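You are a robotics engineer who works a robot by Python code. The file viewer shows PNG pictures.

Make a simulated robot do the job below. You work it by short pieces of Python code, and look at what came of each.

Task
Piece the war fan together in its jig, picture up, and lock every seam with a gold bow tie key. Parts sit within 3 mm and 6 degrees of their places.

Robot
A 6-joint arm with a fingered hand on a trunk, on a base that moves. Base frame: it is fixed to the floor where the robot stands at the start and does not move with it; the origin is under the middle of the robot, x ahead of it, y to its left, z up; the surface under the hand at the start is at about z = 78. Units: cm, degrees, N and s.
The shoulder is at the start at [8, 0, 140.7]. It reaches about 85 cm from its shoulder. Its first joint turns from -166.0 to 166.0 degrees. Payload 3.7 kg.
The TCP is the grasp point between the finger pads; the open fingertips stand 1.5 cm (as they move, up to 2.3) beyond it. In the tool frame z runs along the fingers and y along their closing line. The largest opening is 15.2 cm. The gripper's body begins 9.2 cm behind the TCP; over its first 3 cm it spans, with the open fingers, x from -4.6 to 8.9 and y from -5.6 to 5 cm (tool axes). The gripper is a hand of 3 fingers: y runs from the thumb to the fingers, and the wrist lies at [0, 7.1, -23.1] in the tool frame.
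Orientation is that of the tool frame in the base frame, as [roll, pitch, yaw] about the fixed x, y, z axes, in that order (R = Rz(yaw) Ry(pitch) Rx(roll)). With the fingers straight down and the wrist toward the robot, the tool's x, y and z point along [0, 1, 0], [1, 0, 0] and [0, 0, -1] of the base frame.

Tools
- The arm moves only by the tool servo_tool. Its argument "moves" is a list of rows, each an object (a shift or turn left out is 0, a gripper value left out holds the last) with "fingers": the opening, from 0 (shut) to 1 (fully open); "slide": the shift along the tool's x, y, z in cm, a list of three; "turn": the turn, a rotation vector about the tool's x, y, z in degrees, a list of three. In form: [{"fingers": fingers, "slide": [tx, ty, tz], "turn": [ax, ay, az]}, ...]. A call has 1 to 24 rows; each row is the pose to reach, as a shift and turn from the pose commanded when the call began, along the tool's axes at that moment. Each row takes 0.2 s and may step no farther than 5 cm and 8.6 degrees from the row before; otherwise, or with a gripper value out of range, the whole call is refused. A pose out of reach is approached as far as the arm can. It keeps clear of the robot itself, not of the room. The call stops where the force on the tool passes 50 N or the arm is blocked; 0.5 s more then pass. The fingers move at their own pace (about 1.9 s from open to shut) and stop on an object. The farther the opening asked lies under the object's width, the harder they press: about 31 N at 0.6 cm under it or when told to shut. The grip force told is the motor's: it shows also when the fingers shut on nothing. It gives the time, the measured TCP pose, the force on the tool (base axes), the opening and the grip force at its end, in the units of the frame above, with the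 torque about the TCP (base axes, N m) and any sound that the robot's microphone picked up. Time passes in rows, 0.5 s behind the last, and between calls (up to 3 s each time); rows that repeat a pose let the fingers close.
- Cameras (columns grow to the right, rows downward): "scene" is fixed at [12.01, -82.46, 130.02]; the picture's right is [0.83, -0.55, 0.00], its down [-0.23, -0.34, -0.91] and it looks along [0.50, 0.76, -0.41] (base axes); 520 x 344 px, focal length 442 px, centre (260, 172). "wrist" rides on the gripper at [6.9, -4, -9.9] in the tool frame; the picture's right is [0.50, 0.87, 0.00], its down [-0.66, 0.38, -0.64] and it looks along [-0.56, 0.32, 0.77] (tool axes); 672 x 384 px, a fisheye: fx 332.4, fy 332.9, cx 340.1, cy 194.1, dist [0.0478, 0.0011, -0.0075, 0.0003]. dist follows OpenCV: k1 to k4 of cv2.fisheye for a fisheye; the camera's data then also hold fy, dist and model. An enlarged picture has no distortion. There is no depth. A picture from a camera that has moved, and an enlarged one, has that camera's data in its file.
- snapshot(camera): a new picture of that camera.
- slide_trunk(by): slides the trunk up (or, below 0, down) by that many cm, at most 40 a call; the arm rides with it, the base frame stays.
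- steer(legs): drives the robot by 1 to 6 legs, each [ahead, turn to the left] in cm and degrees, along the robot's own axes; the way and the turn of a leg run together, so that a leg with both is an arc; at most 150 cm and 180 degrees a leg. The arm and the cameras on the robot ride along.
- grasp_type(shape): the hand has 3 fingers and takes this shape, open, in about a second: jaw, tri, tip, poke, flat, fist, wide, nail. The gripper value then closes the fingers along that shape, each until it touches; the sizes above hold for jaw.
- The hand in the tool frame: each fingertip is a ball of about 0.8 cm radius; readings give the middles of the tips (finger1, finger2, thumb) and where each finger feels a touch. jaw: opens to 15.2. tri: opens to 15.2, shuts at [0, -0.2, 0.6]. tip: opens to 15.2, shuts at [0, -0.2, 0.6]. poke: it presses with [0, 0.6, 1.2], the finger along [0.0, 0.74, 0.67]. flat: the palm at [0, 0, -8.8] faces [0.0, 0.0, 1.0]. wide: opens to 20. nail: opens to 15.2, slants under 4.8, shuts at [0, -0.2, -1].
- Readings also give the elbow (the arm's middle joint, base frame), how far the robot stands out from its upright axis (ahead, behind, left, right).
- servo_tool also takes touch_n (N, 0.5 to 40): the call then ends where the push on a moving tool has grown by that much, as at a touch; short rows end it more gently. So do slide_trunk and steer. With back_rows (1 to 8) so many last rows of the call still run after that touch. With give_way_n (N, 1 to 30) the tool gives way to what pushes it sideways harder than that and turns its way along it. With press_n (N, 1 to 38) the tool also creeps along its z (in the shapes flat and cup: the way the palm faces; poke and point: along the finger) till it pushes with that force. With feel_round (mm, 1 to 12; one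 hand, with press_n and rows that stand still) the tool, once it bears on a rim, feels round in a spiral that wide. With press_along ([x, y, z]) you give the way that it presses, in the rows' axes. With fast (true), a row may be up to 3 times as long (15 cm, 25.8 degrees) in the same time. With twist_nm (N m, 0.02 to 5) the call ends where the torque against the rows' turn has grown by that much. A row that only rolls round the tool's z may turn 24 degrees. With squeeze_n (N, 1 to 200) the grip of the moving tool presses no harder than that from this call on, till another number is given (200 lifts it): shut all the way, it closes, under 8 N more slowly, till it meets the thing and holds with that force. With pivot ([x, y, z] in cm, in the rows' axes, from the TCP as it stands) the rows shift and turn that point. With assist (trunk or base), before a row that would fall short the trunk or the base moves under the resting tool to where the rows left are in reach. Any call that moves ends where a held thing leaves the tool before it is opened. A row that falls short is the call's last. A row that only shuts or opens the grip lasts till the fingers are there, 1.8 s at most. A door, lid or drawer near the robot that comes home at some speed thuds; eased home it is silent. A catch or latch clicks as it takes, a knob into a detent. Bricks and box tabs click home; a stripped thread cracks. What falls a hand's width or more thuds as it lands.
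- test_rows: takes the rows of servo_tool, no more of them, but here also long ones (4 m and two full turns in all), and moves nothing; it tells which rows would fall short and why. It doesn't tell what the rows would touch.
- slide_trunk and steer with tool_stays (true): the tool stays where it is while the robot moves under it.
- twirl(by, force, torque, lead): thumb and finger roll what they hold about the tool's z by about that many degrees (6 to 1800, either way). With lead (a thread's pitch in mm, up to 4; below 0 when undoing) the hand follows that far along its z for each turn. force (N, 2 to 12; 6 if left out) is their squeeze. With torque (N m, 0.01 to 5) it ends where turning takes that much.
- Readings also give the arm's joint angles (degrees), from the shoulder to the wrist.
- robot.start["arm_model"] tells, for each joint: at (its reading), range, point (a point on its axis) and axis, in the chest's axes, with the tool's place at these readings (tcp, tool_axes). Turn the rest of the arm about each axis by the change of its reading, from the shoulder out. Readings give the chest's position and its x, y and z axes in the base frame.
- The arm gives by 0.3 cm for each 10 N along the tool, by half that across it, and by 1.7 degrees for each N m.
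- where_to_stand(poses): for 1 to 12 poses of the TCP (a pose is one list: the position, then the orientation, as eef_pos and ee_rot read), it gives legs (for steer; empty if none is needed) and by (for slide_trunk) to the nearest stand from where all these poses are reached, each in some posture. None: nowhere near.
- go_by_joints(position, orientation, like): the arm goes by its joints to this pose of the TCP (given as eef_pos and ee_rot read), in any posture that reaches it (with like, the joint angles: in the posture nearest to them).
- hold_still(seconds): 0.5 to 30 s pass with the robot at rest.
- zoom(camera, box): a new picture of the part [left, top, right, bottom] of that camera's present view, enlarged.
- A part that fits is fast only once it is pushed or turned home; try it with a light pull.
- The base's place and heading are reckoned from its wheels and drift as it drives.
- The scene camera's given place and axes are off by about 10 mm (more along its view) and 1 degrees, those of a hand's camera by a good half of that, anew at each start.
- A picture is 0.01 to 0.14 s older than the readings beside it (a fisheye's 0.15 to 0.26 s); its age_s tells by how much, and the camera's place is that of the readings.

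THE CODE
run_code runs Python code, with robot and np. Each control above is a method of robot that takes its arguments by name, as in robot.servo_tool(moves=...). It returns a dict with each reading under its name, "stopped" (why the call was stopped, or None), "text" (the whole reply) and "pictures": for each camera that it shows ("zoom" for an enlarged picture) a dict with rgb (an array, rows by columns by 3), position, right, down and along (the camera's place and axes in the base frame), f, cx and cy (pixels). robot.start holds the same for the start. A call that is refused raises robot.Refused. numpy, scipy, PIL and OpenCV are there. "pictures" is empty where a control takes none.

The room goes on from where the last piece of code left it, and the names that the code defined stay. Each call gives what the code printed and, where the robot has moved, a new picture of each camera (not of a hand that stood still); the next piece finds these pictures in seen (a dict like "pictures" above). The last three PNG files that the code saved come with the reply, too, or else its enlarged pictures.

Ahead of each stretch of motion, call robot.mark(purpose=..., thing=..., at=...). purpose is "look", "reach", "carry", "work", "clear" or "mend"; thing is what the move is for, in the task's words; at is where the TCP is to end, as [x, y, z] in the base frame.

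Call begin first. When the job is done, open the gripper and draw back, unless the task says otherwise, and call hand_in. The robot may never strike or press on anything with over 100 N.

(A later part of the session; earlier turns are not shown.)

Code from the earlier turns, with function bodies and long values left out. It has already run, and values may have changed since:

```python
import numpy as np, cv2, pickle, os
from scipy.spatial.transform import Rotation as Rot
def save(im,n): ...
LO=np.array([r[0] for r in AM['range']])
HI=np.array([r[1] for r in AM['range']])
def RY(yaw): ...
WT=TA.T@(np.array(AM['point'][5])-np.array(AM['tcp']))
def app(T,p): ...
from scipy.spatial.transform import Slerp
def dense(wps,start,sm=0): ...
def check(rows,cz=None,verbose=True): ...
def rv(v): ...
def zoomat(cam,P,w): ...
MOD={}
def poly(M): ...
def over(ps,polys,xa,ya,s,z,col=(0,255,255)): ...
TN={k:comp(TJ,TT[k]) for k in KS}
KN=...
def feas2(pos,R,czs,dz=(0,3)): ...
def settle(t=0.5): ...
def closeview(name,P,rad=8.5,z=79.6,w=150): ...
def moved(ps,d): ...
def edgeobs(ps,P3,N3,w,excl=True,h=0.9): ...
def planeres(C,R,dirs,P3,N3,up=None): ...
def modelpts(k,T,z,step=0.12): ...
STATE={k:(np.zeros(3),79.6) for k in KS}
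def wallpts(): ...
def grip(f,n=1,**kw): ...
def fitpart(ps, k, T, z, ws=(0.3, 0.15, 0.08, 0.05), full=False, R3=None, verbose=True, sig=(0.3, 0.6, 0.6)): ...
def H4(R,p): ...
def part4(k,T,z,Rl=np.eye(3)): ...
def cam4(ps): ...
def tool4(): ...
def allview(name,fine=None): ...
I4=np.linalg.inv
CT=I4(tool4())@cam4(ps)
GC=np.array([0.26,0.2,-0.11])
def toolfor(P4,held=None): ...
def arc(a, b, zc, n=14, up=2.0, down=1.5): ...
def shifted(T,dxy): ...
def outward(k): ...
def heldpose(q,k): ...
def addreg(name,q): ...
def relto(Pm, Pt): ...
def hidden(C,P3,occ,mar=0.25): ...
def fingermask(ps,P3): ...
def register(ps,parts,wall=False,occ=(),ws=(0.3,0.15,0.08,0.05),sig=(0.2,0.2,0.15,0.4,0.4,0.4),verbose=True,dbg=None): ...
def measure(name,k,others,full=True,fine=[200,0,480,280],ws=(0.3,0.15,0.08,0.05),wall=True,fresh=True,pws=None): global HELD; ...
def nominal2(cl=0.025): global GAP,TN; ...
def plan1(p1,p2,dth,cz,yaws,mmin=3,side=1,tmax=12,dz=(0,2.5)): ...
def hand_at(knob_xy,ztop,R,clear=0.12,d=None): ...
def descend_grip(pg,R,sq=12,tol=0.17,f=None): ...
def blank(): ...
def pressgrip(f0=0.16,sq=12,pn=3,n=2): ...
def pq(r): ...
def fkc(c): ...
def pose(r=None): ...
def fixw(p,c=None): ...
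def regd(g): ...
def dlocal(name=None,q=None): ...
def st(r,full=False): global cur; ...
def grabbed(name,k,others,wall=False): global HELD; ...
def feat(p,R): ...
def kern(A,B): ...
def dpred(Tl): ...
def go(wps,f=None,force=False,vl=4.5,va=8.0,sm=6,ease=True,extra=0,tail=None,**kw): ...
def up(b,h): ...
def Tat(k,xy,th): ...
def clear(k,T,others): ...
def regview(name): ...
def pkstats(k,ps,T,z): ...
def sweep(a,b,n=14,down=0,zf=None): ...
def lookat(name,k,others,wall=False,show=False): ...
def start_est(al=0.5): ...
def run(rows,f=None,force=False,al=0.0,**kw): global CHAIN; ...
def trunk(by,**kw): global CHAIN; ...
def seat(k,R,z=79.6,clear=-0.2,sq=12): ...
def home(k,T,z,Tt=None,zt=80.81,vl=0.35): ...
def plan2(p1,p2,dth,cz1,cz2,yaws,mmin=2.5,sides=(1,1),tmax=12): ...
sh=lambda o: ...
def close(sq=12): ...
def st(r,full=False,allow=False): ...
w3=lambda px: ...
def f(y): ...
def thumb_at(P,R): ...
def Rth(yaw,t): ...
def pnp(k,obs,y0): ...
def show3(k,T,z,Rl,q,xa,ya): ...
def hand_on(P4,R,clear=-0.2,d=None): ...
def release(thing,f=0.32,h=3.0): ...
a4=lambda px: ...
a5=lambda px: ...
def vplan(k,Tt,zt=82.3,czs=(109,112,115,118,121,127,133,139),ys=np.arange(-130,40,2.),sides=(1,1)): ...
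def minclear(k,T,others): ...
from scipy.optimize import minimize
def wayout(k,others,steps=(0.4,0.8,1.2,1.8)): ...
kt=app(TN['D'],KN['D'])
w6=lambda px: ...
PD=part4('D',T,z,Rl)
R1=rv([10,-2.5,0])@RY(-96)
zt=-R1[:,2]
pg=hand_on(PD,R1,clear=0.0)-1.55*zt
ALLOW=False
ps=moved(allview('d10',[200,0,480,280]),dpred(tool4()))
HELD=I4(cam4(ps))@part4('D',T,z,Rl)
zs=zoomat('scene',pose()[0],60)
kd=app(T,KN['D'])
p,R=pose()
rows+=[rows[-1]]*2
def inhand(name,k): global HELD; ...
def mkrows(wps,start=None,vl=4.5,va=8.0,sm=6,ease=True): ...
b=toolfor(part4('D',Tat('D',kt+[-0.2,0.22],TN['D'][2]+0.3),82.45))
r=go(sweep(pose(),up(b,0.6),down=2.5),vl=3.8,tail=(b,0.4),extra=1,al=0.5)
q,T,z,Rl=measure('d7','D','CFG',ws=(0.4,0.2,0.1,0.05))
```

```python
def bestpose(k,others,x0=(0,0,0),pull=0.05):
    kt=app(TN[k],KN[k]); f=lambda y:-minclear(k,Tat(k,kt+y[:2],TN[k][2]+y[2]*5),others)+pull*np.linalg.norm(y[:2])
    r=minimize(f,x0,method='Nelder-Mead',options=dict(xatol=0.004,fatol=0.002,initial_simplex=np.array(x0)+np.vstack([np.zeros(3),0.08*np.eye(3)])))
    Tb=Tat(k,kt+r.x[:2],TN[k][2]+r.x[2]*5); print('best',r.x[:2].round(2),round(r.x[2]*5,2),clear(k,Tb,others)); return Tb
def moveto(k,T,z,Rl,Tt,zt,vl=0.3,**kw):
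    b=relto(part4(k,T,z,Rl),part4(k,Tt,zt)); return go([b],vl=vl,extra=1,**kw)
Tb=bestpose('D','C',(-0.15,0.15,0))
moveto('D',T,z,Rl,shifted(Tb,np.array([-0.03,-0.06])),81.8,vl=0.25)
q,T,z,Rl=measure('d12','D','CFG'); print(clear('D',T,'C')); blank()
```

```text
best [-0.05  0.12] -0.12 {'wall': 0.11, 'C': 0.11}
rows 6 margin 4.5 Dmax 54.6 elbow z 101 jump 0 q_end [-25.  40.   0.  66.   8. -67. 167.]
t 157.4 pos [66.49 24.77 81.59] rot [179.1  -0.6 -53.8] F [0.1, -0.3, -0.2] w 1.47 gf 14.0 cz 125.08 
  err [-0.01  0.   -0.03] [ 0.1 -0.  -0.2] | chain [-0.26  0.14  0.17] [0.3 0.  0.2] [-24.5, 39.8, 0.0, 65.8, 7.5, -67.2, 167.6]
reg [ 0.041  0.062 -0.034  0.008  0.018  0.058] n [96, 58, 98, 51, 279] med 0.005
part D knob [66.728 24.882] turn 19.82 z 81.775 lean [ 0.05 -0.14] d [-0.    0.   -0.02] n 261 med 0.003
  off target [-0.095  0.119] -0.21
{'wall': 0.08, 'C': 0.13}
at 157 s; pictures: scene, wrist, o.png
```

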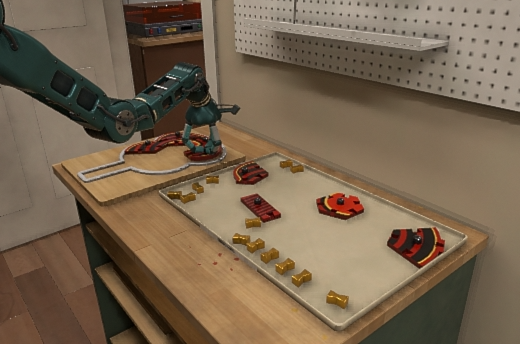

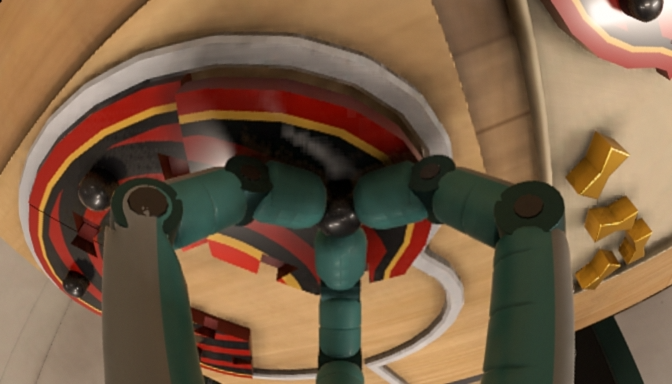

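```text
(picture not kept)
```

```python
def insert(k,T,z,Rl,Tb,Tf,zmid=81.15,zf=80.78,vl=0.2,tn=5):
    global ALLOW
    Pm=part4(k,T,z,Rl); w=[relto(Pm,part4(k,Tb,min(z-0.1,zmid+0.4))),relto(Pm,part4(k,Tb,zmid)),relto(Pm,part4(k,Tf,zf))]
    ALLOW=True; r=go(w,vl=vl,sm=0,ease=False,extra=1,touch_n=tn); ALLOW=False; return r
insert('D',T,z,Rl,Tb,Tat('D',kt+[0.0,0.0],TN['D'][2]))
q,T,z,Rl=measure('d13','D','CFG'); print(clear('D',T,'C')); blank()
```

```text
rows 7 margin 4.5 Dmax 55.1 elbow z 101 jump 0 q_end [-24.  40.   0.  64.   8. -65. 167.]
t 159.3 pos [66.67 24.67 80.69] rot [179.1  -0.6 -53.7] F [-1.2, 0.4, -0.8] w 1.46 gf 14.4 cz 125.08 
  err [0.09 0.02 0.09] [ 0.1 -0.2 -0.1] | chain [-0.17  0.16  0.26] [ 0.3 -0.2  0.1] [-24.3, 39.8, 0.0, 63.8, 7.8, -65.2, 167.0]
reg [ 0.014  0.052 -0.078 -0.012  0.073  0.035] n [94, 55, 84, 50, 274] med 0.006
part D knob [66.879 24.776] turn 20.11 z 80.820 lean [ 0.07 -0.05] d [-0.   -0.    0.22] n 245 med 0.003
  off target [0.056 0.013] 0.08
{'wall': -0.01, 'C': 0.17}
at 159 s; pictures: scene, wrist, o.png
```

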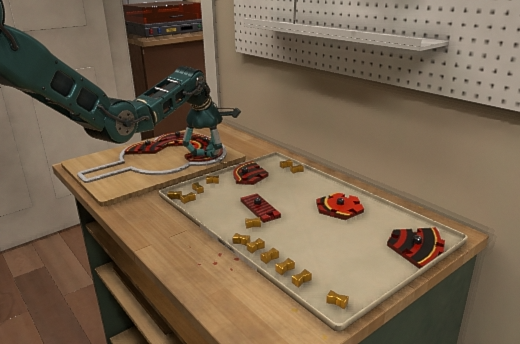

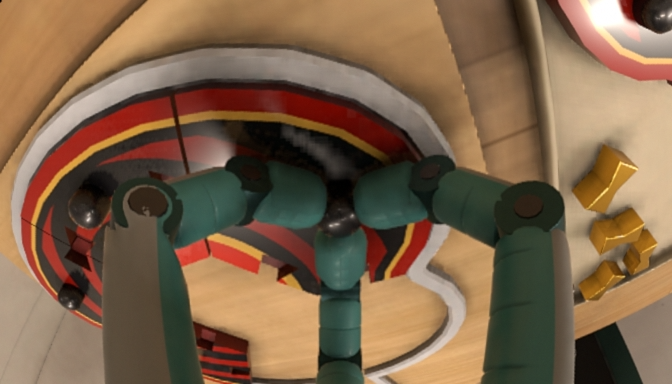

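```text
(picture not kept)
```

```python
STATE['D']=(T,80.8)
def release(thing,f=0.2,h=3.0):
    p,R=pose(); robot.mark(purpose='clear',thing=thing,at=(p+[0,0,h]).round(1).tolist())
    r=grip(f); print(r['fingertips'],r.get('touch'))
    if r['grip_force']>1 or r['gripper_width']<f*15.2-0.4: r=grip(f); print(r['fingertips'],r.get('touch'))
    assert r['grip_force']<1
release('upper right part of the war fan')
NAIL=-0.3
def hand_on(P4,R,clear=-0.1,d=None):
    Rr=P4[:3,:3].T@R
    low=max((Rr@np.array([1.75*np.cos(a),1.75*np.sin(a),NAIL-0.85]))[2]*-1 for a in np.radians([30,150,270]))+0.85
    c=Rr@np.array([0,-0.1,NAIL-0.7]); pm=P4[:3,:3]@np.r_[-c[:2],low+clear]+P4[:3,3]-R@GC
    Cm=H4(R,pm)@CT; d=dpred(H4(R,pm)) if d is None else d
    return pm-d[:3]-np.cross(np.radians(d[3:]),pm-Cm[:3,3])
WO_=wayout('A','DCGF',(0.5,1.0,2.0))
for cz1 in (121,125,129,133):
    for cz2 in (125,129,133,137): print(cz1,cz2,sh(plan2(np.r_[KN['A']+[-.1,0],79.4],np.r_[app(TN['A'],KN['A'])-[.2,.1],80.7],TN['A'][2],cz1,cz2,np.arange(-90,-50,1.),mmin=1.0,tmax=4)))
blank()
```

```text
t 160.7 pos [66.82 24.63 80.69] rot [179.3  -0.5 -53.7] F [-0.75, 0.15, 0.3] w 3.1 gf 0.1 cz 125.0 
[[2.03, 1.21, -1.04], [-2.04, 1.26, -0.95], [0.08, -2.49, -0.98]] [None, [-2.09, 1.14, -0.23], [0.0, -2.54, -0.18]]
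0.5 [-0.12  0.49] -2.1 clear 0.21
1.0 [-0.33  0.94] -3.8 clear 0.39
2.0 [-0.89  1.79] -10.9 clear 0.74
121 125 None
121 129 None
121 133 {'yaw': -67.0, 'tilt': [0.0, 0.0], 't': 0.0, 'm': 4.2}
121 137 {'yaw': -69.0, 'tilt': [-2.8, 2.8], 't': 4.0, 'm': 2.3}
125 125 None
125 129 None
125 133 {'yaw': -68.0, 'tilt': [0.0, 0.0], 't': 0.0, 'm': 4.5}
125 137 {'yaw': -69.0, 'tilt': [-2.8, 2.8], 't': 4.0, 'm': 2.3}
129 125 None
129 129 None
129 133 {'yaw': -69.0, 'tilt': [0.0, 0.0], 't': 0.0, 'm': 4.7}
129 137 {'yaw': -70.0, 'tilt': [-2.8, 2.8], 't': 4.0, 'm': 2.7}
133 125 None
133 129 None
133 133 {'yaw': -70.0, 'tilt': [0.0, 0.0], 't': 0.0, 'm': 5.0}
133 137 {'yaw': -70.0, 'tilt': [-2.8, 2.8], 't': 4.0, 'm': 2.7}
at 161 s; pictures: scene, wrist, o.png
```

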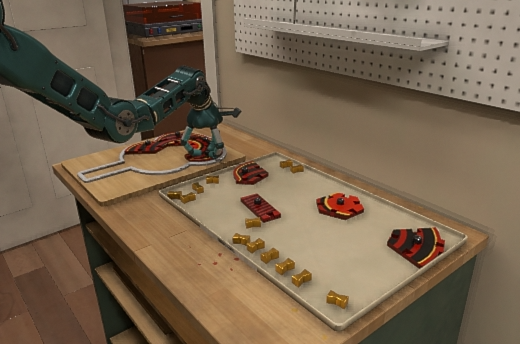

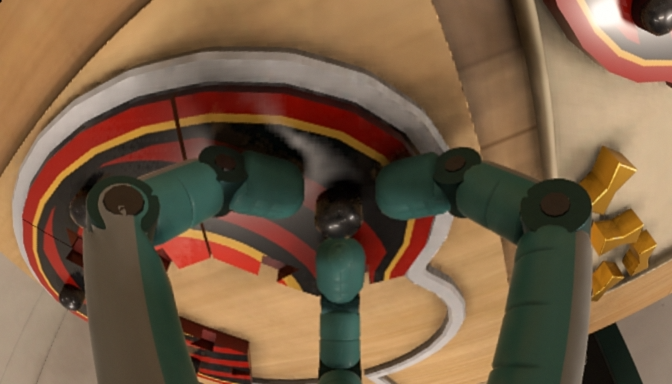

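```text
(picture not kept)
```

```python
import inspect
names='pose chest heading tool4 RY rv rz wrap vik check mkrows run go arc sweep up gj trunk settle grip close release hand_on part4 Tat shifted app inv comp rigid toolfor relto home moveto insert bestpose wayout clear minclear plan1 plan2 vplan sh allview moved register addreg lookat grabbed inhand measure fitpart pnp findedge edgeobs planeres ortho over grid save blank zoomat tiles fixs fixw regview drawpts poly segs pocket sdist st dpred dlocal thumb_at'.split()
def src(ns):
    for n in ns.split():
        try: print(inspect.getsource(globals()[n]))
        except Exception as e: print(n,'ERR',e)
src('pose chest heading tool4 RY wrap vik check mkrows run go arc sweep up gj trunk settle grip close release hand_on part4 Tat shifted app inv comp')
```

```text
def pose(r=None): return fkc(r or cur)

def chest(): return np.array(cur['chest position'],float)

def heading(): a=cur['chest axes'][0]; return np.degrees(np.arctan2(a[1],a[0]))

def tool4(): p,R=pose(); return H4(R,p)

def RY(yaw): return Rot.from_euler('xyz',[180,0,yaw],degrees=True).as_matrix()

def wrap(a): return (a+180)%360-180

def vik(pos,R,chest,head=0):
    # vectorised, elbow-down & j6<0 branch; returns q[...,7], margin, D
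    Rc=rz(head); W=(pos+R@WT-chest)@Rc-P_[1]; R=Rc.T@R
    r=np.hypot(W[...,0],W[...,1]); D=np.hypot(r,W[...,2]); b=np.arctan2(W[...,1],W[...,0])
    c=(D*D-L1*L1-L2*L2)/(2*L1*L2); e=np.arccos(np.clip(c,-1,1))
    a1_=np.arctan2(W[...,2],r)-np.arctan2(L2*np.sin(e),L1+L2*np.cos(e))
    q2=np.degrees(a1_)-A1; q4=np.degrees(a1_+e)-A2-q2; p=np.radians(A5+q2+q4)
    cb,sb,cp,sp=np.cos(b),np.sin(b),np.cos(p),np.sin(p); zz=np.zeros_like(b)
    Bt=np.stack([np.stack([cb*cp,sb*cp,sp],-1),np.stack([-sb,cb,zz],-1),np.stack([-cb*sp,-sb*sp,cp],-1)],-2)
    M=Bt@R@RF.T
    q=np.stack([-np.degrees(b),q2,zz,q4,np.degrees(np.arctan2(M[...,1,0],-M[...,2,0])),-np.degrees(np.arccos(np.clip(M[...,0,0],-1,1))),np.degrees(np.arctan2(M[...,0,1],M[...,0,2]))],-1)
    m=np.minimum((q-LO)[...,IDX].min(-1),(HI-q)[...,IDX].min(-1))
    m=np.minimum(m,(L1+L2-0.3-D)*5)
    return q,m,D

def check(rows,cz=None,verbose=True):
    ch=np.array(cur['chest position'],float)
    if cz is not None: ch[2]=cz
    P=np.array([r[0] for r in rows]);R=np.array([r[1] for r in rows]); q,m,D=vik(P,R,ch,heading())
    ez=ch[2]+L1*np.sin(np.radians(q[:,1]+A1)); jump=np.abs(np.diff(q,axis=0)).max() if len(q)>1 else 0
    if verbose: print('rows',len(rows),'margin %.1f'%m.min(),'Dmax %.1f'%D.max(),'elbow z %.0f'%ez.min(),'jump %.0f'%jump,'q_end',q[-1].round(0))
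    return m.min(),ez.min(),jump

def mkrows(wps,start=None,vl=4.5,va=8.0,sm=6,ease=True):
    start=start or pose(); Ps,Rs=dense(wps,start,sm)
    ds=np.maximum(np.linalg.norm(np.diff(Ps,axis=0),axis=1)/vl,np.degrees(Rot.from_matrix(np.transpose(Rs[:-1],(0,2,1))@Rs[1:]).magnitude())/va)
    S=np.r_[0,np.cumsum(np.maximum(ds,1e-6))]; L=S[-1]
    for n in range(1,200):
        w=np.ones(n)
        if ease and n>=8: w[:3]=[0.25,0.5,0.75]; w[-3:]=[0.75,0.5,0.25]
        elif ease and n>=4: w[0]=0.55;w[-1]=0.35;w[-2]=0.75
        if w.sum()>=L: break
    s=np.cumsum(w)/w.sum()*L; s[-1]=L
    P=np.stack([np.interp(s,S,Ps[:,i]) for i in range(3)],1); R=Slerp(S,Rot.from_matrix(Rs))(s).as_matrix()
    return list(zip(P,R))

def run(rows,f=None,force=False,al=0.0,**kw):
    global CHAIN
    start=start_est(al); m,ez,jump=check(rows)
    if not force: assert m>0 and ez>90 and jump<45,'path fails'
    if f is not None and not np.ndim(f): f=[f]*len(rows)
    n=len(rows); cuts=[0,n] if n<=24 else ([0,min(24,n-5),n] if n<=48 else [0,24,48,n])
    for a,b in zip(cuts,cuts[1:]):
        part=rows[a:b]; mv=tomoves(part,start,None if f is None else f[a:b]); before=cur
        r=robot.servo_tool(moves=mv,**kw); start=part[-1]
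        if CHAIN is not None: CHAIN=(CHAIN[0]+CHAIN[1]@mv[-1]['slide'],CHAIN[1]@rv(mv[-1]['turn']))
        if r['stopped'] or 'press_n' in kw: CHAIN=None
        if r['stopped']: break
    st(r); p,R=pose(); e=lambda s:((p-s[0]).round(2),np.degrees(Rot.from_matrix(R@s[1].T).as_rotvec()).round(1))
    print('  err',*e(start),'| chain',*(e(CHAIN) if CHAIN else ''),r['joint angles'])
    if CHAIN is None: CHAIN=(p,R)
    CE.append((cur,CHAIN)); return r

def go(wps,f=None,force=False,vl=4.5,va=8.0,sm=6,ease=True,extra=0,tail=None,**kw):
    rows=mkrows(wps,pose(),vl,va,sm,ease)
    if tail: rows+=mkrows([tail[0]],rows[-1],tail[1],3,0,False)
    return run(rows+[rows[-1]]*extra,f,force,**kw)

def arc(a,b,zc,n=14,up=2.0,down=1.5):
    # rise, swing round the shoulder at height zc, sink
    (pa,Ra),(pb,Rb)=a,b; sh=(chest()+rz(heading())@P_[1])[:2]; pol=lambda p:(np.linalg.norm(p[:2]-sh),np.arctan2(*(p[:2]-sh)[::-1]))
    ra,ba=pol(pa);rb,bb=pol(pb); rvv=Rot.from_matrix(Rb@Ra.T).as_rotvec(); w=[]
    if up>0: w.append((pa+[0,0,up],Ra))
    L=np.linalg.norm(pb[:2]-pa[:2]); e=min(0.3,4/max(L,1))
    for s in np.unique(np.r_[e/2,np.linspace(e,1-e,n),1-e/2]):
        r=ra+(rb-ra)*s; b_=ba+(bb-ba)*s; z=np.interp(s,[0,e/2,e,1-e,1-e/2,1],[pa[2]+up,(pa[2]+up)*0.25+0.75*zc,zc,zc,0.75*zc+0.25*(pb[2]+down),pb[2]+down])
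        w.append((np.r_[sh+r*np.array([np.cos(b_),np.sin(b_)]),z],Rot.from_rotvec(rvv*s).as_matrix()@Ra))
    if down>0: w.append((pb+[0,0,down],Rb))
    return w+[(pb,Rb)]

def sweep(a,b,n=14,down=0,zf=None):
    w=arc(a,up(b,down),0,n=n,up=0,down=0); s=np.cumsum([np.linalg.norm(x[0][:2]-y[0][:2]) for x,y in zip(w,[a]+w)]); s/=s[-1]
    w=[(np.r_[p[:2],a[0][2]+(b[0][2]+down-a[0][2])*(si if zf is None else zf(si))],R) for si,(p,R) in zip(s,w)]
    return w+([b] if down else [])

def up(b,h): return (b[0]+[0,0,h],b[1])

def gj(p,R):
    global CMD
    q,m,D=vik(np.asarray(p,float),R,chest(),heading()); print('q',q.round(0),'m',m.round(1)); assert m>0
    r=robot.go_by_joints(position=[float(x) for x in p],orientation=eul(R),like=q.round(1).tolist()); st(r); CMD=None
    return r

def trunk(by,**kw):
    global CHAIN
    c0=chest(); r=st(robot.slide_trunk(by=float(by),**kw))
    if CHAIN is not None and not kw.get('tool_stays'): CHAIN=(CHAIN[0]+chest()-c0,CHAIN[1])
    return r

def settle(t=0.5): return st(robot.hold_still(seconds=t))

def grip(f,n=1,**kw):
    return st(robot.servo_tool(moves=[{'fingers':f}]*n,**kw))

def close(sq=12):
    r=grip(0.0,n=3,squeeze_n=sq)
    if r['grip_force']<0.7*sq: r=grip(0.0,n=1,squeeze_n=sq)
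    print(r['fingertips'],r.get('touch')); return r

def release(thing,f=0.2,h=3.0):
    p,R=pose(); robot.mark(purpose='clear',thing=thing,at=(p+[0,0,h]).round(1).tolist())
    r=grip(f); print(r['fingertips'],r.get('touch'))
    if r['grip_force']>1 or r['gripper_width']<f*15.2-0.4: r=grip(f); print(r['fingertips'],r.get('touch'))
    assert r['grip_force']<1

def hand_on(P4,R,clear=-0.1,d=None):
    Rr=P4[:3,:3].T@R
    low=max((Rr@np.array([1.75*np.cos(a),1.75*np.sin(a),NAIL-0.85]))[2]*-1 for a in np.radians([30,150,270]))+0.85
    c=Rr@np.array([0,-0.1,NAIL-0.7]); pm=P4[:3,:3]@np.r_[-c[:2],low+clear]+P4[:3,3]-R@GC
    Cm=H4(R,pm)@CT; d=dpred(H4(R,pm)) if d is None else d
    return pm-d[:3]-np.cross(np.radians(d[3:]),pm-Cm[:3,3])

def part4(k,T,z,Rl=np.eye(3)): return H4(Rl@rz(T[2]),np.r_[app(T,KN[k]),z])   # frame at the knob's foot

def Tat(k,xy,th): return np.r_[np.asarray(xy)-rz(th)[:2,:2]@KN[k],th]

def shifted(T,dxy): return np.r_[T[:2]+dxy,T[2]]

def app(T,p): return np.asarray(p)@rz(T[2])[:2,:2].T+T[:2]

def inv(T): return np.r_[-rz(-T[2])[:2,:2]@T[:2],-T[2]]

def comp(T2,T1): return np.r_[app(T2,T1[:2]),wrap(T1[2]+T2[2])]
at 161 s; pictures: none, as the robot has not moved
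```

```python
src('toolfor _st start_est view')
print({k:(np.round(app(v[0],KN[k]),2),round(v[0][2],1),v[1]) for k,v in STATE.items()})
print(cur['text'] if 'text' in cur else cur)
s=robot.snapshot(camera='scene')['pictures']['scene']; w=robot.snapshot(camera='wrist')['pictures']['wrist']
save(s['rgb'],'s.png'); save(w['rgb'],'w.png')
```

```text
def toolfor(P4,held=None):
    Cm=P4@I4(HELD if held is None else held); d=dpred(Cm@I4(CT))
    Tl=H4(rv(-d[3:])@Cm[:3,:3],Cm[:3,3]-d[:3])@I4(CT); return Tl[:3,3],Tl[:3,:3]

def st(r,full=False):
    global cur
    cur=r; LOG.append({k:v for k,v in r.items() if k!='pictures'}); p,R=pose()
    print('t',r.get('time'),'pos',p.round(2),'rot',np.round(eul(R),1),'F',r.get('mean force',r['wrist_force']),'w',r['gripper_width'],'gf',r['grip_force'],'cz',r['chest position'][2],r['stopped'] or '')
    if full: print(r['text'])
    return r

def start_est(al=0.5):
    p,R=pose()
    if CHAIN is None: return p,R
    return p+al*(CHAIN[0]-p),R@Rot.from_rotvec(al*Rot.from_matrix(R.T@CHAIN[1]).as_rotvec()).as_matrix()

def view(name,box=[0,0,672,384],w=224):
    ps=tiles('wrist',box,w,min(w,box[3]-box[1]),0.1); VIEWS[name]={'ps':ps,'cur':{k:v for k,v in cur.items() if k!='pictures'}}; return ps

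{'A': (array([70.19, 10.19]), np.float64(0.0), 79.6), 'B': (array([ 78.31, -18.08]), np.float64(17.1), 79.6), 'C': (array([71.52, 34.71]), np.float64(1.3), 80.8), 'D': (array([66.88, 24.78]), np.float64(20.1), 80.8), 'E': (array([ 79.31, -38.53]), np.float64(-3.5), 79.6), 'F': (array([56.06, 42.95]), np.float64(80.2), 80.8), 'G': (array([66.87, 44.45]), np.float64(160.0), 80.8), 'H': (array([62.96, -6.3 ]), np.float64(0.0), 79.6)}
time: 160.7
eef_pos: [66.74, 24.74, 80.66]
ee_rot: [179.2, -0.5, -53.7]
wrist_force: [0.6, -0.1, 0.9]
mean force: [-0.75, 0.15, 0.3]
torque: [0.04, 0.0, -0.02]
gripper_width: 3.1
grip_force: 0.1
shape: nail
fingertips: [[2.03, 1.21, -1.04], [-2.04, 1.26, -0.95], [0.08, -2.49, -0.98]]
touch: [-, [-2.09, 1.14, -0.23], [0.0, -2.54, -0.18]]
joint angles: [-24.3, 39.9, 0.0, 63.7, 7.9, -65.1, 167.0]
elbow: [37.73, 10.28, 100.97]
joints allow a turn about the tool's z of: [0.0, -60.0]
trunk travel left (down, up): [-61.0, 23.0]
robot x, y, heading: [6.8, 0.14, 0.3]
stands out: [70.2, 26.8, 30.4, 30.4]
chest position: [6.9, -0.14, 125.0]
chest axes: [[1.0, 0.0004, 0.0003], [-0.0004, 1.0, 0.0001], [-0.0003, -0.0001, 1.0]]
at 161 s; pictures: s.png, w.png
```

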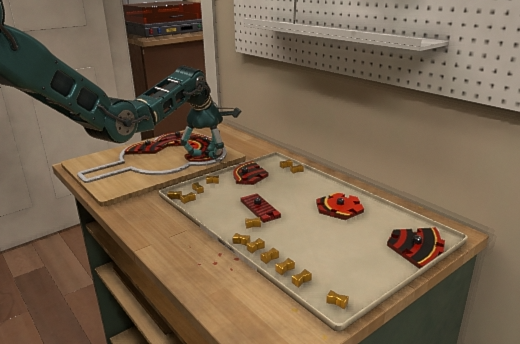

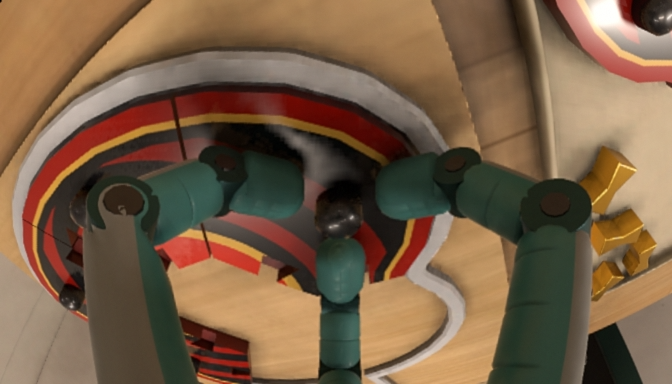

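```python
vplan('A',TN['A'],czs=(131,132,133,134,135))
p,R=pose(); robot.mark(purpose='clear',thing='upper right part',at=(p+[0,0,8]).round(1).tolist())
trunk(8)
print(cur['fingertips'],cur.get('touch')); blank()
```

```text
A 131 [(132, -72, 0.8), (133, -70, 2.1), (134, -70, 4.1), (135, -70, 3.6)]
A 132 [(132, -72, 0.8), (133, -70, 2.1), (134, -70, 4.2), (135, -70, 3.6)]
A 133 [(132, -72, 0.8), (133, -70, 2.1), (134, -70, 4.2), (135, -70, 3.6)]
A 134 [(132, -72, 0.8), (133, -72, 2.4), (134, -70, 4.2), (135, -70, 3.6)]
A 135 [(132, -72, 0.8), (133, -72, 2.7), (134, -70, 4.2), (135, -70, 3.6)]
t 162.2 pos [66.75 24.72 88.47] rot [179.1  -0.5 -53.7] F [0.6, -0.8, 0.3] w 3.05 gf 0.1 cz 132.65 
[[2.03, 1.21, -1.04], [-2.04, 1.26, -0.95], [0.0, -2.56, -0.98]] None
at 162 s; pictures: scene, wrist, o.png
```

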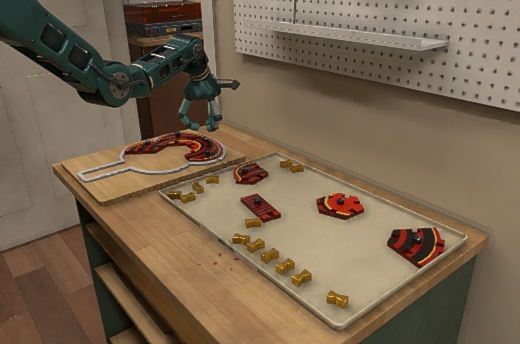

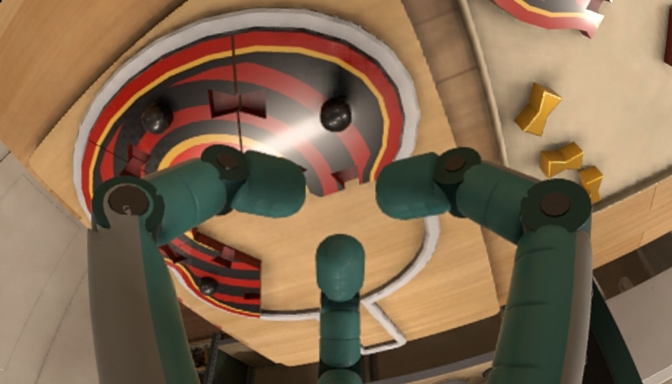

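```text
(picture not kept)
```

```python
ps=moved(allview('vD2',[200,0,480,280]),dpred(tool4())); q,d=register(ps,['C','G','F'],wall=True); addreg('vD2',q)
for k in 'DC':
    T,z,Rl=fitpart(q,k,*STATE[k]); print((app(T,KN[k])-app(TN[k],KN[k])).round(2))
    if k=='D': TD=T
P4=part4('A',*STATE['A']); R1=RY(-70); b=(hand_on(P4,R1,clear=2.6),R1)
rows=mkrows(sweep(pose(),b,down=1.0)); check(rows); print(b[0]); blank()
```

```text
reg [-0.088 -0.056  0.085 -0.021  0.044  0.008] n [107, 54, 103, 102, 366] med 0.005
part D knob [66.88  24.782] turn 20.15 z 80.800 lean [0. 0.] d [0.   0.01 0.05] n 255 med 0.007
[0.06 0.02]
part C knob [71.532 34.701] turn 1.15 z 80.800 lean [-0. -0.] d [ 0.01 -0.01 -0.12] n 134 med 0.006
[0.02 0.07]
rows 6 margin 4.7 Dmax 56.4 elbow z 107 jump 3 q_end [ -9.  36.   0.  57.   9. -54. 167.]
[70.10832089 10.28557545 81.99937146]
at 162 s; pictures: o.png
```

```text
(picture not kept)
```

```python
STATE['D']=(TD,80.8)
robot.mark(purpose='reach',thing='lower right part',at=hand_on(P4,R1).round(1).tolist())
go(sweep(pose(),b,down=1.0),vl=3.5,extra=1)
ps=moved(allview('vA0',[200,0,480,280]),dpred(tool4())); q,d=register(ps,['A','D'],wall=True,ws=(0.4,0.2,0.1,0.05)); addreg('vA0',q)
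T,z,Rl=fitpart(q,'A',*STATE['A'])
save(over(q,[app(STATE['A'][0],poly(MOD['A']))],(62,80),(0,22),30,79.6),'o.png')
```

```text
rows 8 margin 4.7 Dmax 56.4 elbow z 107 jump 3 q_end [ -9.  36.   0.  57.   9. -54. 167.]
t 164.1 pos [70.25 10.06 81.91] rot [179.8  -0.2 -69.7] F [0.6, 1.3, -0.8] w 3.05 gf 0.2 cz 132.66 
  err [ 0.14 -0.23 -0.09] [-0.3  0.1  0.3] | chain [ 0.07 -0.1   0.22] [ 0.1 -0.1  0.3] [-9.0, 36.4, 0.0, 56.3, 8.7, -53.7, 166.0]
reg [-0.058 -0.023 -0.043  0.138  0.062 -0.018] n [232, 45, 0, 131] med 0.006
part A knob [70.195 10.194] turn -0.04 z 79.600 lean [0. 0.] d [ 0.    0.   -0.04] n 276 med 0.003
at 164 s; pictures: scene, wrist, o.png
```

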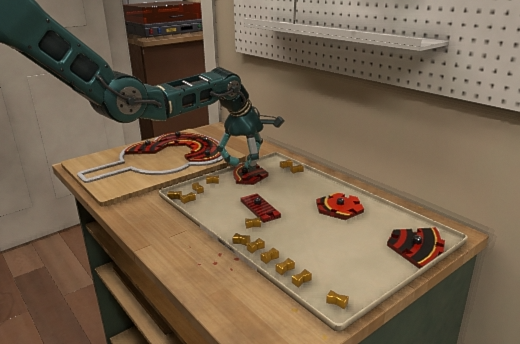

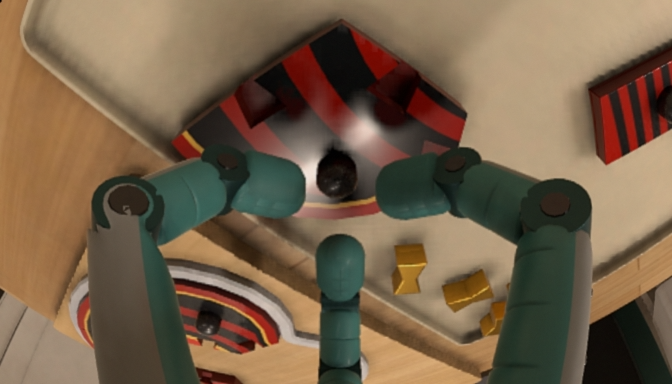

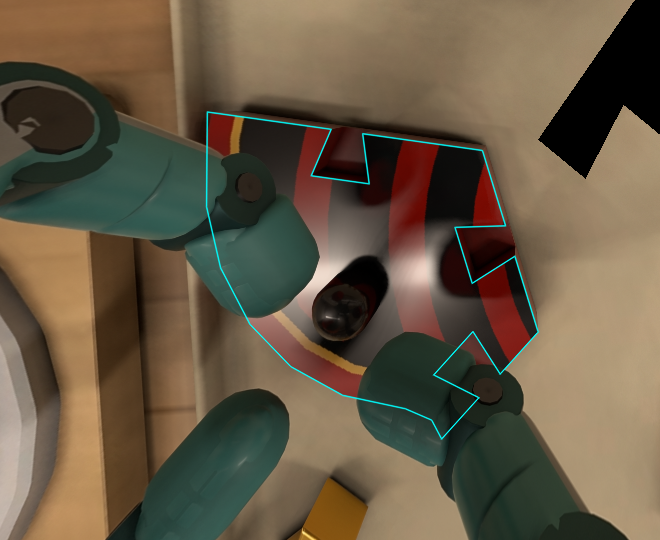

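```python
STATE['A']=(T,79.6); P4=part4('A',*STATE['A']); R1=RY(-69.7)
b=(hand_on(P4,R1,clear=-0.1,d=dlocal()),R1); print(b[0])
ALLOW=True; r=go([up(b,0.5),b],vl=0.7,sm=0,extra=1); ALLOW=False
print(r['fingertips'],r.get('touch'))
if r['wrist_force'][2]<8:
    r=st(robot.servo_tool(moves=[{'fingers':0}]*3,press_n=3,squeeze_n=14)); CHAIN=None
    print(r['fingertips'],r.get('touch'))
    q,T,z=grabbed('vA1','A',['D'],wall=True)
blank()
```

```text
[70.1768172  10.28686372 79.31735396]
rows 7 margin 6.1 Dmax 57.9 elbow z 107 jump 2 q_end [ -9.  37.   0.  49.  10. -47. 165.]
t 165.6 pos [69.95 10.55 79.43] rot [-179.9    0.2  -69.7] F [1.1, 0.8, -0.2] w 3.05 gf 0.1 cz 132.66 
  err [-0.23  0.26  0.12] [ 0.2 -0.1 -0. ] | chain [-0.16  0.16  0.34] [ 0.3 -0.1  0.3] [-9.4, 36.5, 0.0, 50.6, 9.6, -47.9, 165.3]
[[2.03, 1.21, -1.04], [-2.04, 1.26, -0.95], [0.0, -2.56, -0.98]] None
t 167.9 pos [69.96 10.6  79.35] rot [-179.7   -0.   -69.7] F [-0.32, -0.28, 3.04] w 1.38 gf 14.3 cz 132.62 
[[1.48, 0.91, -0.97], [-0.75, 0.46, -1.03], [-0.02, -1.69, -1.02]] [[1.19, 0.33, -0.44], [-0.3, 0.2, -0.89], [0.3, -1.2, -0.5]]
reg [ 0.065 -0.028  0.061 -0.016  0.055  0.068] n [39, 0, 152] med 0.005
part A knob [70.387 10.141] turn 0.06 z 79.600 lean [-0. -0.] d [ 0.19 -0.05  0.09] n 277 med 0.009
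knob in tool [ 0.43 -0.3  -0.33]
at 168 s; pictures: scene, wrist, o.png
```

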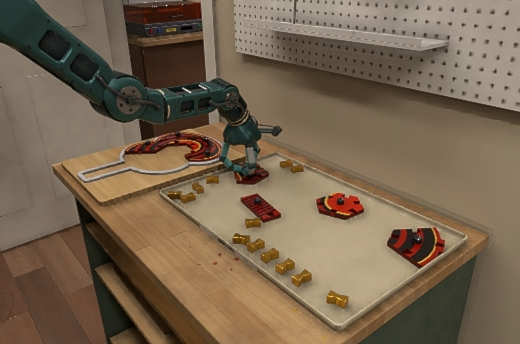

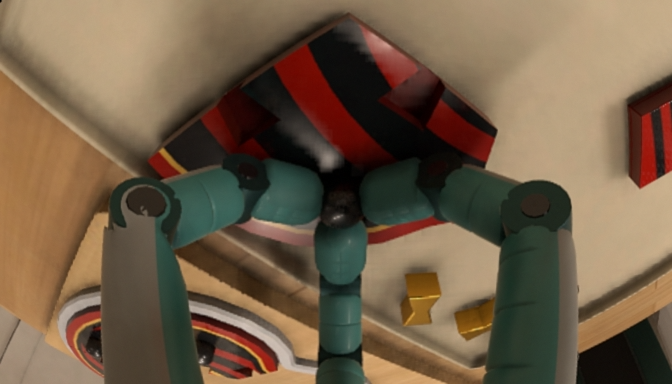

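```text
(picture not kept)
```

```python
robot.mark(purpose='carry',thing='lower right part',at=np.r_[app(TN['A'],KN['A']),80.6].round(1).tolist())
STATE['A']=(T,79.0)
trunk(1.9)
print(cur['fingertips'],cur.get('touch'))
T,z,Rl=inhand('vA2','A')
kt=app(TN['A'],KN['A']); Th=Tat('A',kt+[-0.5,1.2],TN['A'][2]-6); print(clear('A',Th,['D','F','C','G']))
b=toolfor(part4('A',Th,82.6)); rows=mkrows(arc(pose(),b,84.2,up=1.0,down=0.6),vl=3,va=7.5); check(rows)
b2=toolfor(part4('A',TN['A'],80.8)); check([b,b2]); blank()
```

```text
t 168.9 pos [69.94 10.59 81.14] rot [-1.799e+02  1.000e-01 -6.970e+01] F [0.7, -0.3, -1.3] w 1.31 gf 13.7 cz 134.8 
[[1.48, 0.91, -0.97], [-0.75, 0.46, -1.03], [-0.02, -1.69, -1.02]] [[1.2, 0.28, -0.39], [-0.29, 0.25, -0.73], [0.18, -1.21, -0.5]]
part A knob [70.328 10.168] turn 0.37 z 81.306 lean [1.27 1.42] d [-0.02  0.01  0.29] n 283 med 0.004
knob in tool [ 0.41 -0.29 -0.26] [ 0.026 -0.019 -1.   ]
{'wall': 0.41, 'D': 0.48, 'F': 4.02, 'C': 6.01, 'G': 9.04}
rows 20 margin 6.5 Dmax 58.5 elbow z 108 jump 7 q_end [ -24.   41.    0.   45.   37. -104.   63.]
rows 2 margin 1.8 Dmax 60.1 elbow z 111 jump 14 q_end [ -23.   46.    0.   30.   33. -100.   52.]
at 169 s; pictures: scene, wrist, o.png
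```

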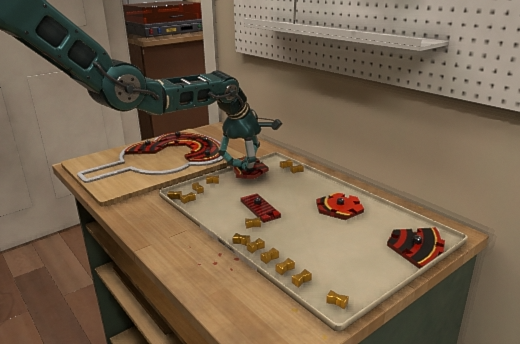

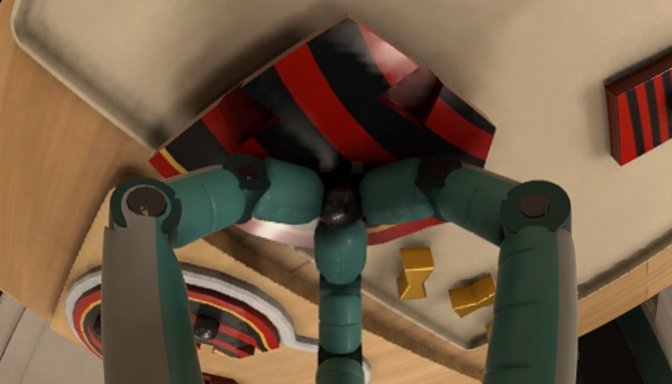

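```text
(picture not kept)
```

```python
Th=Tat('A',kt+[-0.33,0.94],TN['A'][2]-3.8); b=toolfor(part4('A',Th,82.5))
go(arc(pose(),b,84.2,up=1.0,down=0.6),vl=3,va=7.5,extra=1)
print(cur['fingertips'],cur.get('touch'))
q,T,z,Rl=measure('vA3','A',['D','F','C','G'])
print(clear('A',T,['D','F']))
save(over(q,[app(T,poly(MOD['A'])),app(TN['A'],poly(MOD['A']))],(44,68),(15,39),30,z),'o.png')
```

```text
rows 22 margin 6.5 Dmax 58.9 elbow z 108 jump 7 q_end [ -24.   42.    0.   42.   36. -104.   60.]
t 173.8 pos [55.52 25.71 82.52] rot [-178.8   -1.4   55.8] F [0.3, -0.1, -0.3] w 1.28 gf 14.2 cz 134.8 
  err [0.03 0.06 0.12] [-0.1  0.3 -0.4] | chain [-24.2, 42.1, 0.0, 41.5, 36.0, -104.1, 60.4]
[[1.5, 0.83, -1.05], [-0.92, 0.54, -1.05], [-0.02, -1.69, -1.02]] [[1.12, 0.29, -0.49], [-0.5, 0.26, -0.73], [0.34, -1.09, -0.54]]
reg [ 0.21  -0.209  0.165  0.058  0.016  0.078] n [37, 50, 26, 0, 228, 187] med 0.003
part A knob [55.542 26.254] turn 126.84 z 82.767 lean [0.17 0.62] d [-0.01 -0.04  0.89] n 286 med 0.005
  off target [-0.082  0.762] -3.24
{'wall': 0.37, 'D': 0.14, 'F': 4.43}
at 174 s; pictures: scene, wrist, o.png
```

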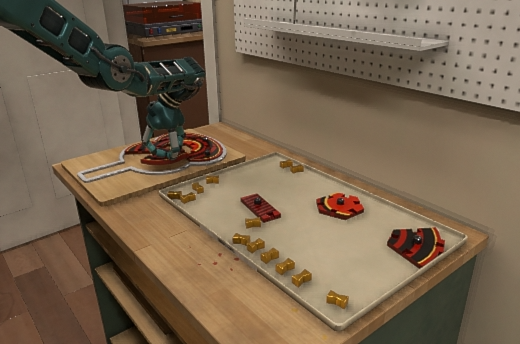

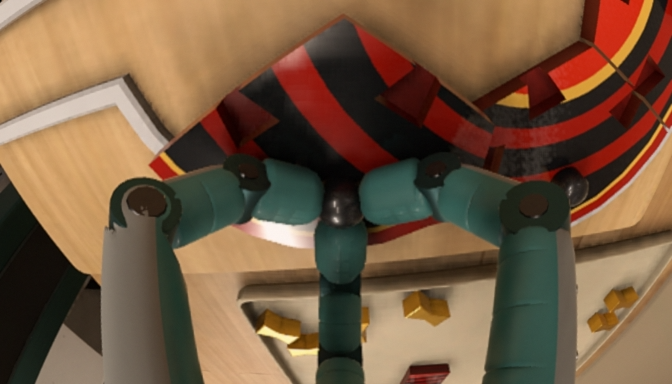

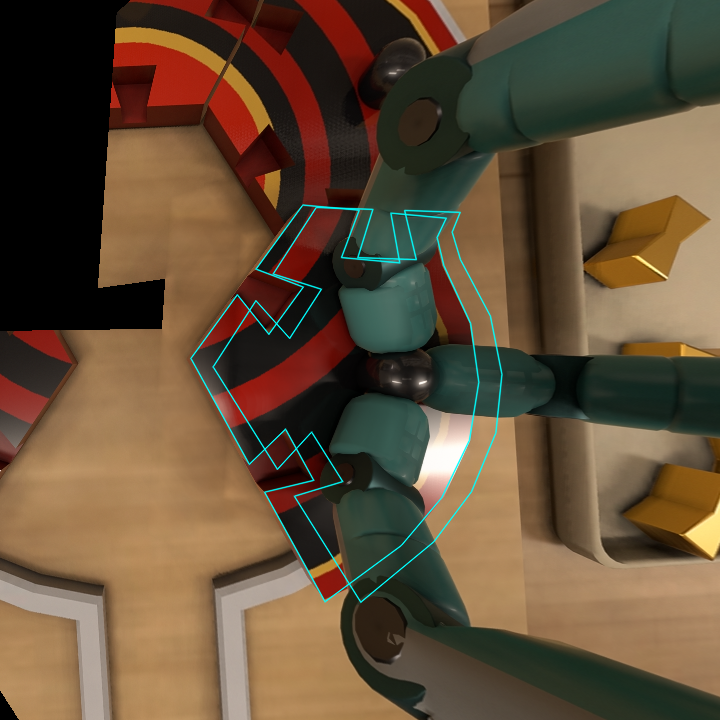

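```python
Tb=Tat('A',kt+[-0.33,0.94],TN['A'][2]-3.8); Tf=Tat('A',kt+[-0.10,0.40],TN['A'][2]-1.7); print(clear('A',Tb,['D']),clear('A',Tf,['D']))
r=insert('A',T,z,Rl,Tb,Tf,zmid=81.2,zf=80.88,vl=0.35)
q,T,z,Rl=measure('vA4','A',['D','F','C','G'])
print(clear('A',T,['D','F'])); blank()
```

```text
{'wall': 0.39, 'D': 0.39} {'wall': 0.14, 'D': 0.21}
rows 8 margin 3.5 Dmax 59.7 elbow z 112 jump 2 q_end [ -24.   44.    0.   34.   34. -100.   56.]
t 175.9 pos [55.54 25.43 80.63] rot [-179.3   -1.9   57.7] F [0.0, -0.4, 0.4] w 1.28 gf 14.3 cz 134.8 
  err [ 0.02  0.08 -0.01] [ 0.3 -0.1  0.3] | chain [ 0.02  0.08 -0.01] [ 0.3 -0.1  0.3] [-24.1, 43.7, 0.0, 34.1, 34.4, -99.9, 55.0]
reg [ 0.031 -0.074 -0.02   0.048 -0.03  -0.076] n [113, 30, 68, 0, 166, 208] med 0.004
part A knob [55.51  25.952] turn 128.59 z 80.816 lean [ 0.03 -0.04] d [ 0. -0. -0.] n 294 med 0.005
  off target [-0.114  0.461] -1.48
{'wall': 0.14, 'D': 0.24, 'F': 4.71}
at 176 s; pictures: scene, wrist, o.png
```

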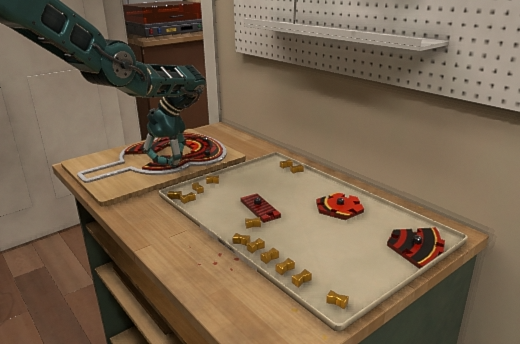

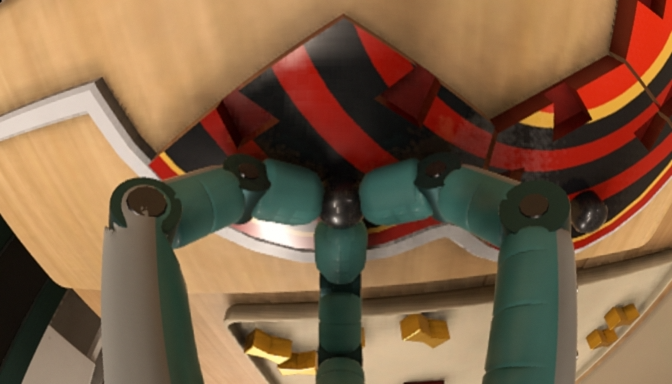

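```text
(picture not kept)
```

```python
print(clear('A',TN['A'],['D']))
moveto('A',T,z,Rl,TN['A'],80.81,vl=0.25)
q,T,z,Rl=measure('vA5','A',['D','F','C','G'])
print(clear('A',T,['D','F'])); blank()
```

```text
{'wall': -0.11, 'D': 0.18}
rows 3 margin 2.8 Dmax 59.9 elbow z 113 jump 1 q_end [ -24.   44.    0.   33.   34. -100.   53.]
t 177.0 pos [55.72 25.02 80.6 ] rot [-179.4   -1.8   59.1] F [0.5, 0.1, 0.4] w 1.28 gf 14.2 cz 134.8 
  err [ 0.06  0.04 -0.02] [-0.1 -0.  -0.1] | chain [ 0.08  0.13 -0.03] [ 0.2 -0.1  0.2] [-23.7, 44.6, 0.0, 32.2, 33.6, -100.1, 53.0]
reg [ 0.08  -0.07   0.018  0.057 -0.015 -0.115] n [125, 23, 63, 0, 151, 206] med 0.005
part A knob [55.737 25.505] turn 130.14 z 80.815 lean [ 0.06 -0.08] d [-0.   -0.    0.21] n 273 med 0.005
  off target [0.113 0.013] 0.07
{'wall': -0.01, 'D': 0.07, 'F': 5.16}
at 177 s; pictures: scene, wrist, o.png
```

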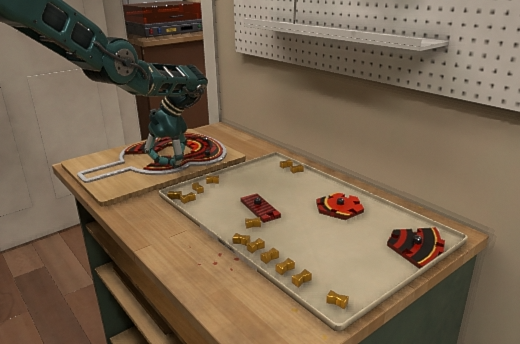

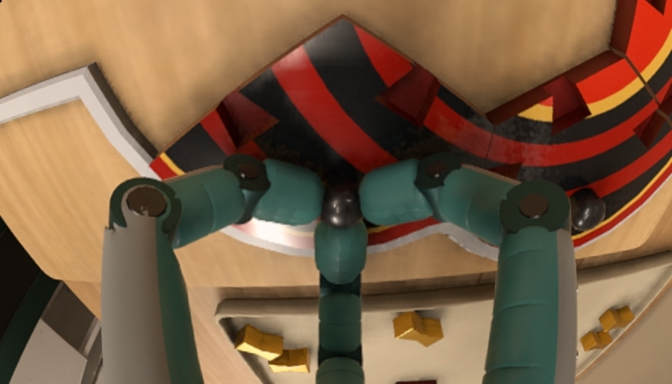

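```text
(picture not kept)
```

```python
STATE['A']=(T,80.8)
release('lower right part')
vplan('H',TN['H'],czs=(134.8,)); print(WT, LO,HI)
print(clear('H',TN['H'],[]), clear('E',TN['E'],['A','F']), clear('B',TN['B'],list('ACDFG')))
P4=part4('H',*STATE['H'])
for y in (-84,-80,-76,-72,-66,-60):
    R1=RY(y); b=(hand_on(P4,R1,clear=2.6),R1); print(y,end=' '); check([b,up(b,-2.7)])
    R2=RY(y+100); b2=(hand_on(part4('H',TN['H'],80.8),R2),R2); print(y,end=' '); check([up(b2,2),b2])
blank()
```

```text
t 178.5 pos [55.57 24.88 80.61] rot [-179.4   -1.7   59. ] F [0.03, 0.26, 0.53] w 3.25 gf 0.0 cz 134.8 
[[2.25, 1.25, -1.01], [-2.01, 1.24, -1.06], [-0.01, -2.36, -0.95]] [None, [-2.08, 1.22, -0.12], None]
H 134.8 [(134.8, -72, 21.8)]
[ 2.44476456e-03  7.06772532e+00 -2.30599253e+01] [-164.  -66.    0.    2. -164. -115. -172.] [164. 124.   0. 147. 164.  55. 172.]
{'wall': 0.08} {'wall': -0.01, 'A': 0.19, 'F': 0.16} {'wall': 4.77, 'A': 0.05, 'C': 0.14, 'D': 0.15, 'F': 0.14, 'G': 0.11}
-84 rows 2 margin 9.3 Dmax 53.0 elbow z 104 jump 6 q_end [  9.  21.   0.  72.  12. -55. 161.]
-84 rows 2 margin 31.0 Dmax 48.3 elbow z 102 jump 4 q_end [-45.  12.   0.  89.  35. -80. 120.]
-80 rows 2 margin 14.5 Dmax 53.1 elbow z 104 jump 6 q_end [ 10.  21.   0.  72.  15. -56. 156.]
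-80 rows 2 margin 28.9 Dmax 48.6 elbow z 102 jump 4 q_end [-45.  13.   0.  88.  36. -83. 116.]
-76 rows 2 margin 19.5 Dmax 53.3 elbow z 104 jump 6 q_end [ 11.  22.   0.  71.  19. -57. 150.]
-76 rows 2 margin 26.6 Dmax 49.0 elbow z 102 jump 4 q_end [-45.  13.   0.  87.  37. -85. 112.]
-72 rows 2 margin 24.4 Dmax 53.4 elbow z 104 jump 6 q_end [ 11.  22.   0.  71.  22. -58. 145.]
-72 rows 2 margin 24.4 Dmax 49.3 elbow z 103 jump 4 q_end [-44.  14.   0.  86.  38. -87. 109.]
-66 rows 2 margin 31.5 Dmax 53.7 elbow z 105 jump 6 q_end [ 12.  23.   0.  70.  26. -61. 138.]
-66 rows 2 margin 21.1 Dmax 49.9 elbow z 103 jump 4 q_end [-44.  15.   0.  84.  39. -91. 104.]
-60 rows 2 margin 31.6 Dmax 54.1 elbow z 105 jump 6 q_end [ 13.  24.   0.  68.  29. -63. 131.]
-60 rows 2 margin 17.7 Dmax 50.5 elbow z 103 jump 4 q_end [-44.  17.   0.  82.  40. -94.  98.]
at 178 s; pictures: scene, wrist, o.png
```

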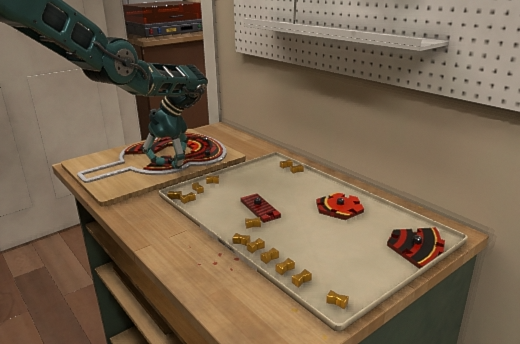

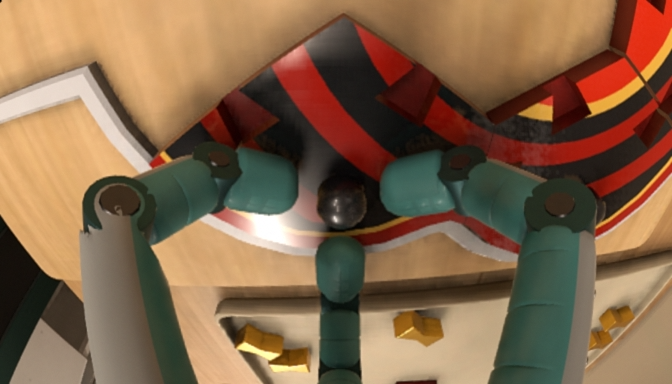

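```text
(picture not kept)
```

```python
R1=RY(-66); b=(hand_on(P4,R1,clear=2.4),R1)
robot.mark(purpose='reach',thing='handle',at=hand_on(P4,R1).round(1).tolist())
go(arc(pose(),b,85.0,up=2.6,down=1.0),vl=4.5,va=8.0,extra=2)
ps=moved(allview('vH0',[200,0,480,280]),dpred(tool4())); q,d=register(ps,['H'],wall=True,ws=(0.4,0.2,0.1,0.05)); addreg('vH0',q)
T,z,Rl=fitpart(q,'H',*STATE['H'])
save(over(q,[app(STATE['H'][0],poly(MOD['H']))],(54,72),(-17,5),30,79.6),'o.png')
```

```text
rows 22 margin 5.3 Dmax 59.4 elbow z 105 jump 7 q_end [ 12.  23.   0.  75.  24. -66. 140.]
t 183.1 pos [62.9  -6.19 81.7 ] rot [-1.799e+02  1.000e-01 -6.600e+01] F [0.21, -0.23, -0.18] w 3.13 gf 0.1 cz 134.8 
  err [-0.07 -0.09 -0.03] [ 0.2 -0.1 -0. ] | chain [-0.05 -0.08 -0.15] [ 0.4 -0.1  0.2] [12.3, 22.5, 0.0, 75.4, 24.8, -65.9, 140.1]
reg [ 0.058  0.129 -0.159 -0.312 -0.005 -0.517] n [156, 0, 0] med 0.010
part H knob [62.967 -6.305] turn 0.22 z 79.600 lean [ 0. -0.] d [ 0.01 -0.    0.22] n 200 med 0.013
at 183 s; pictures: scene, wrist, o.png
```

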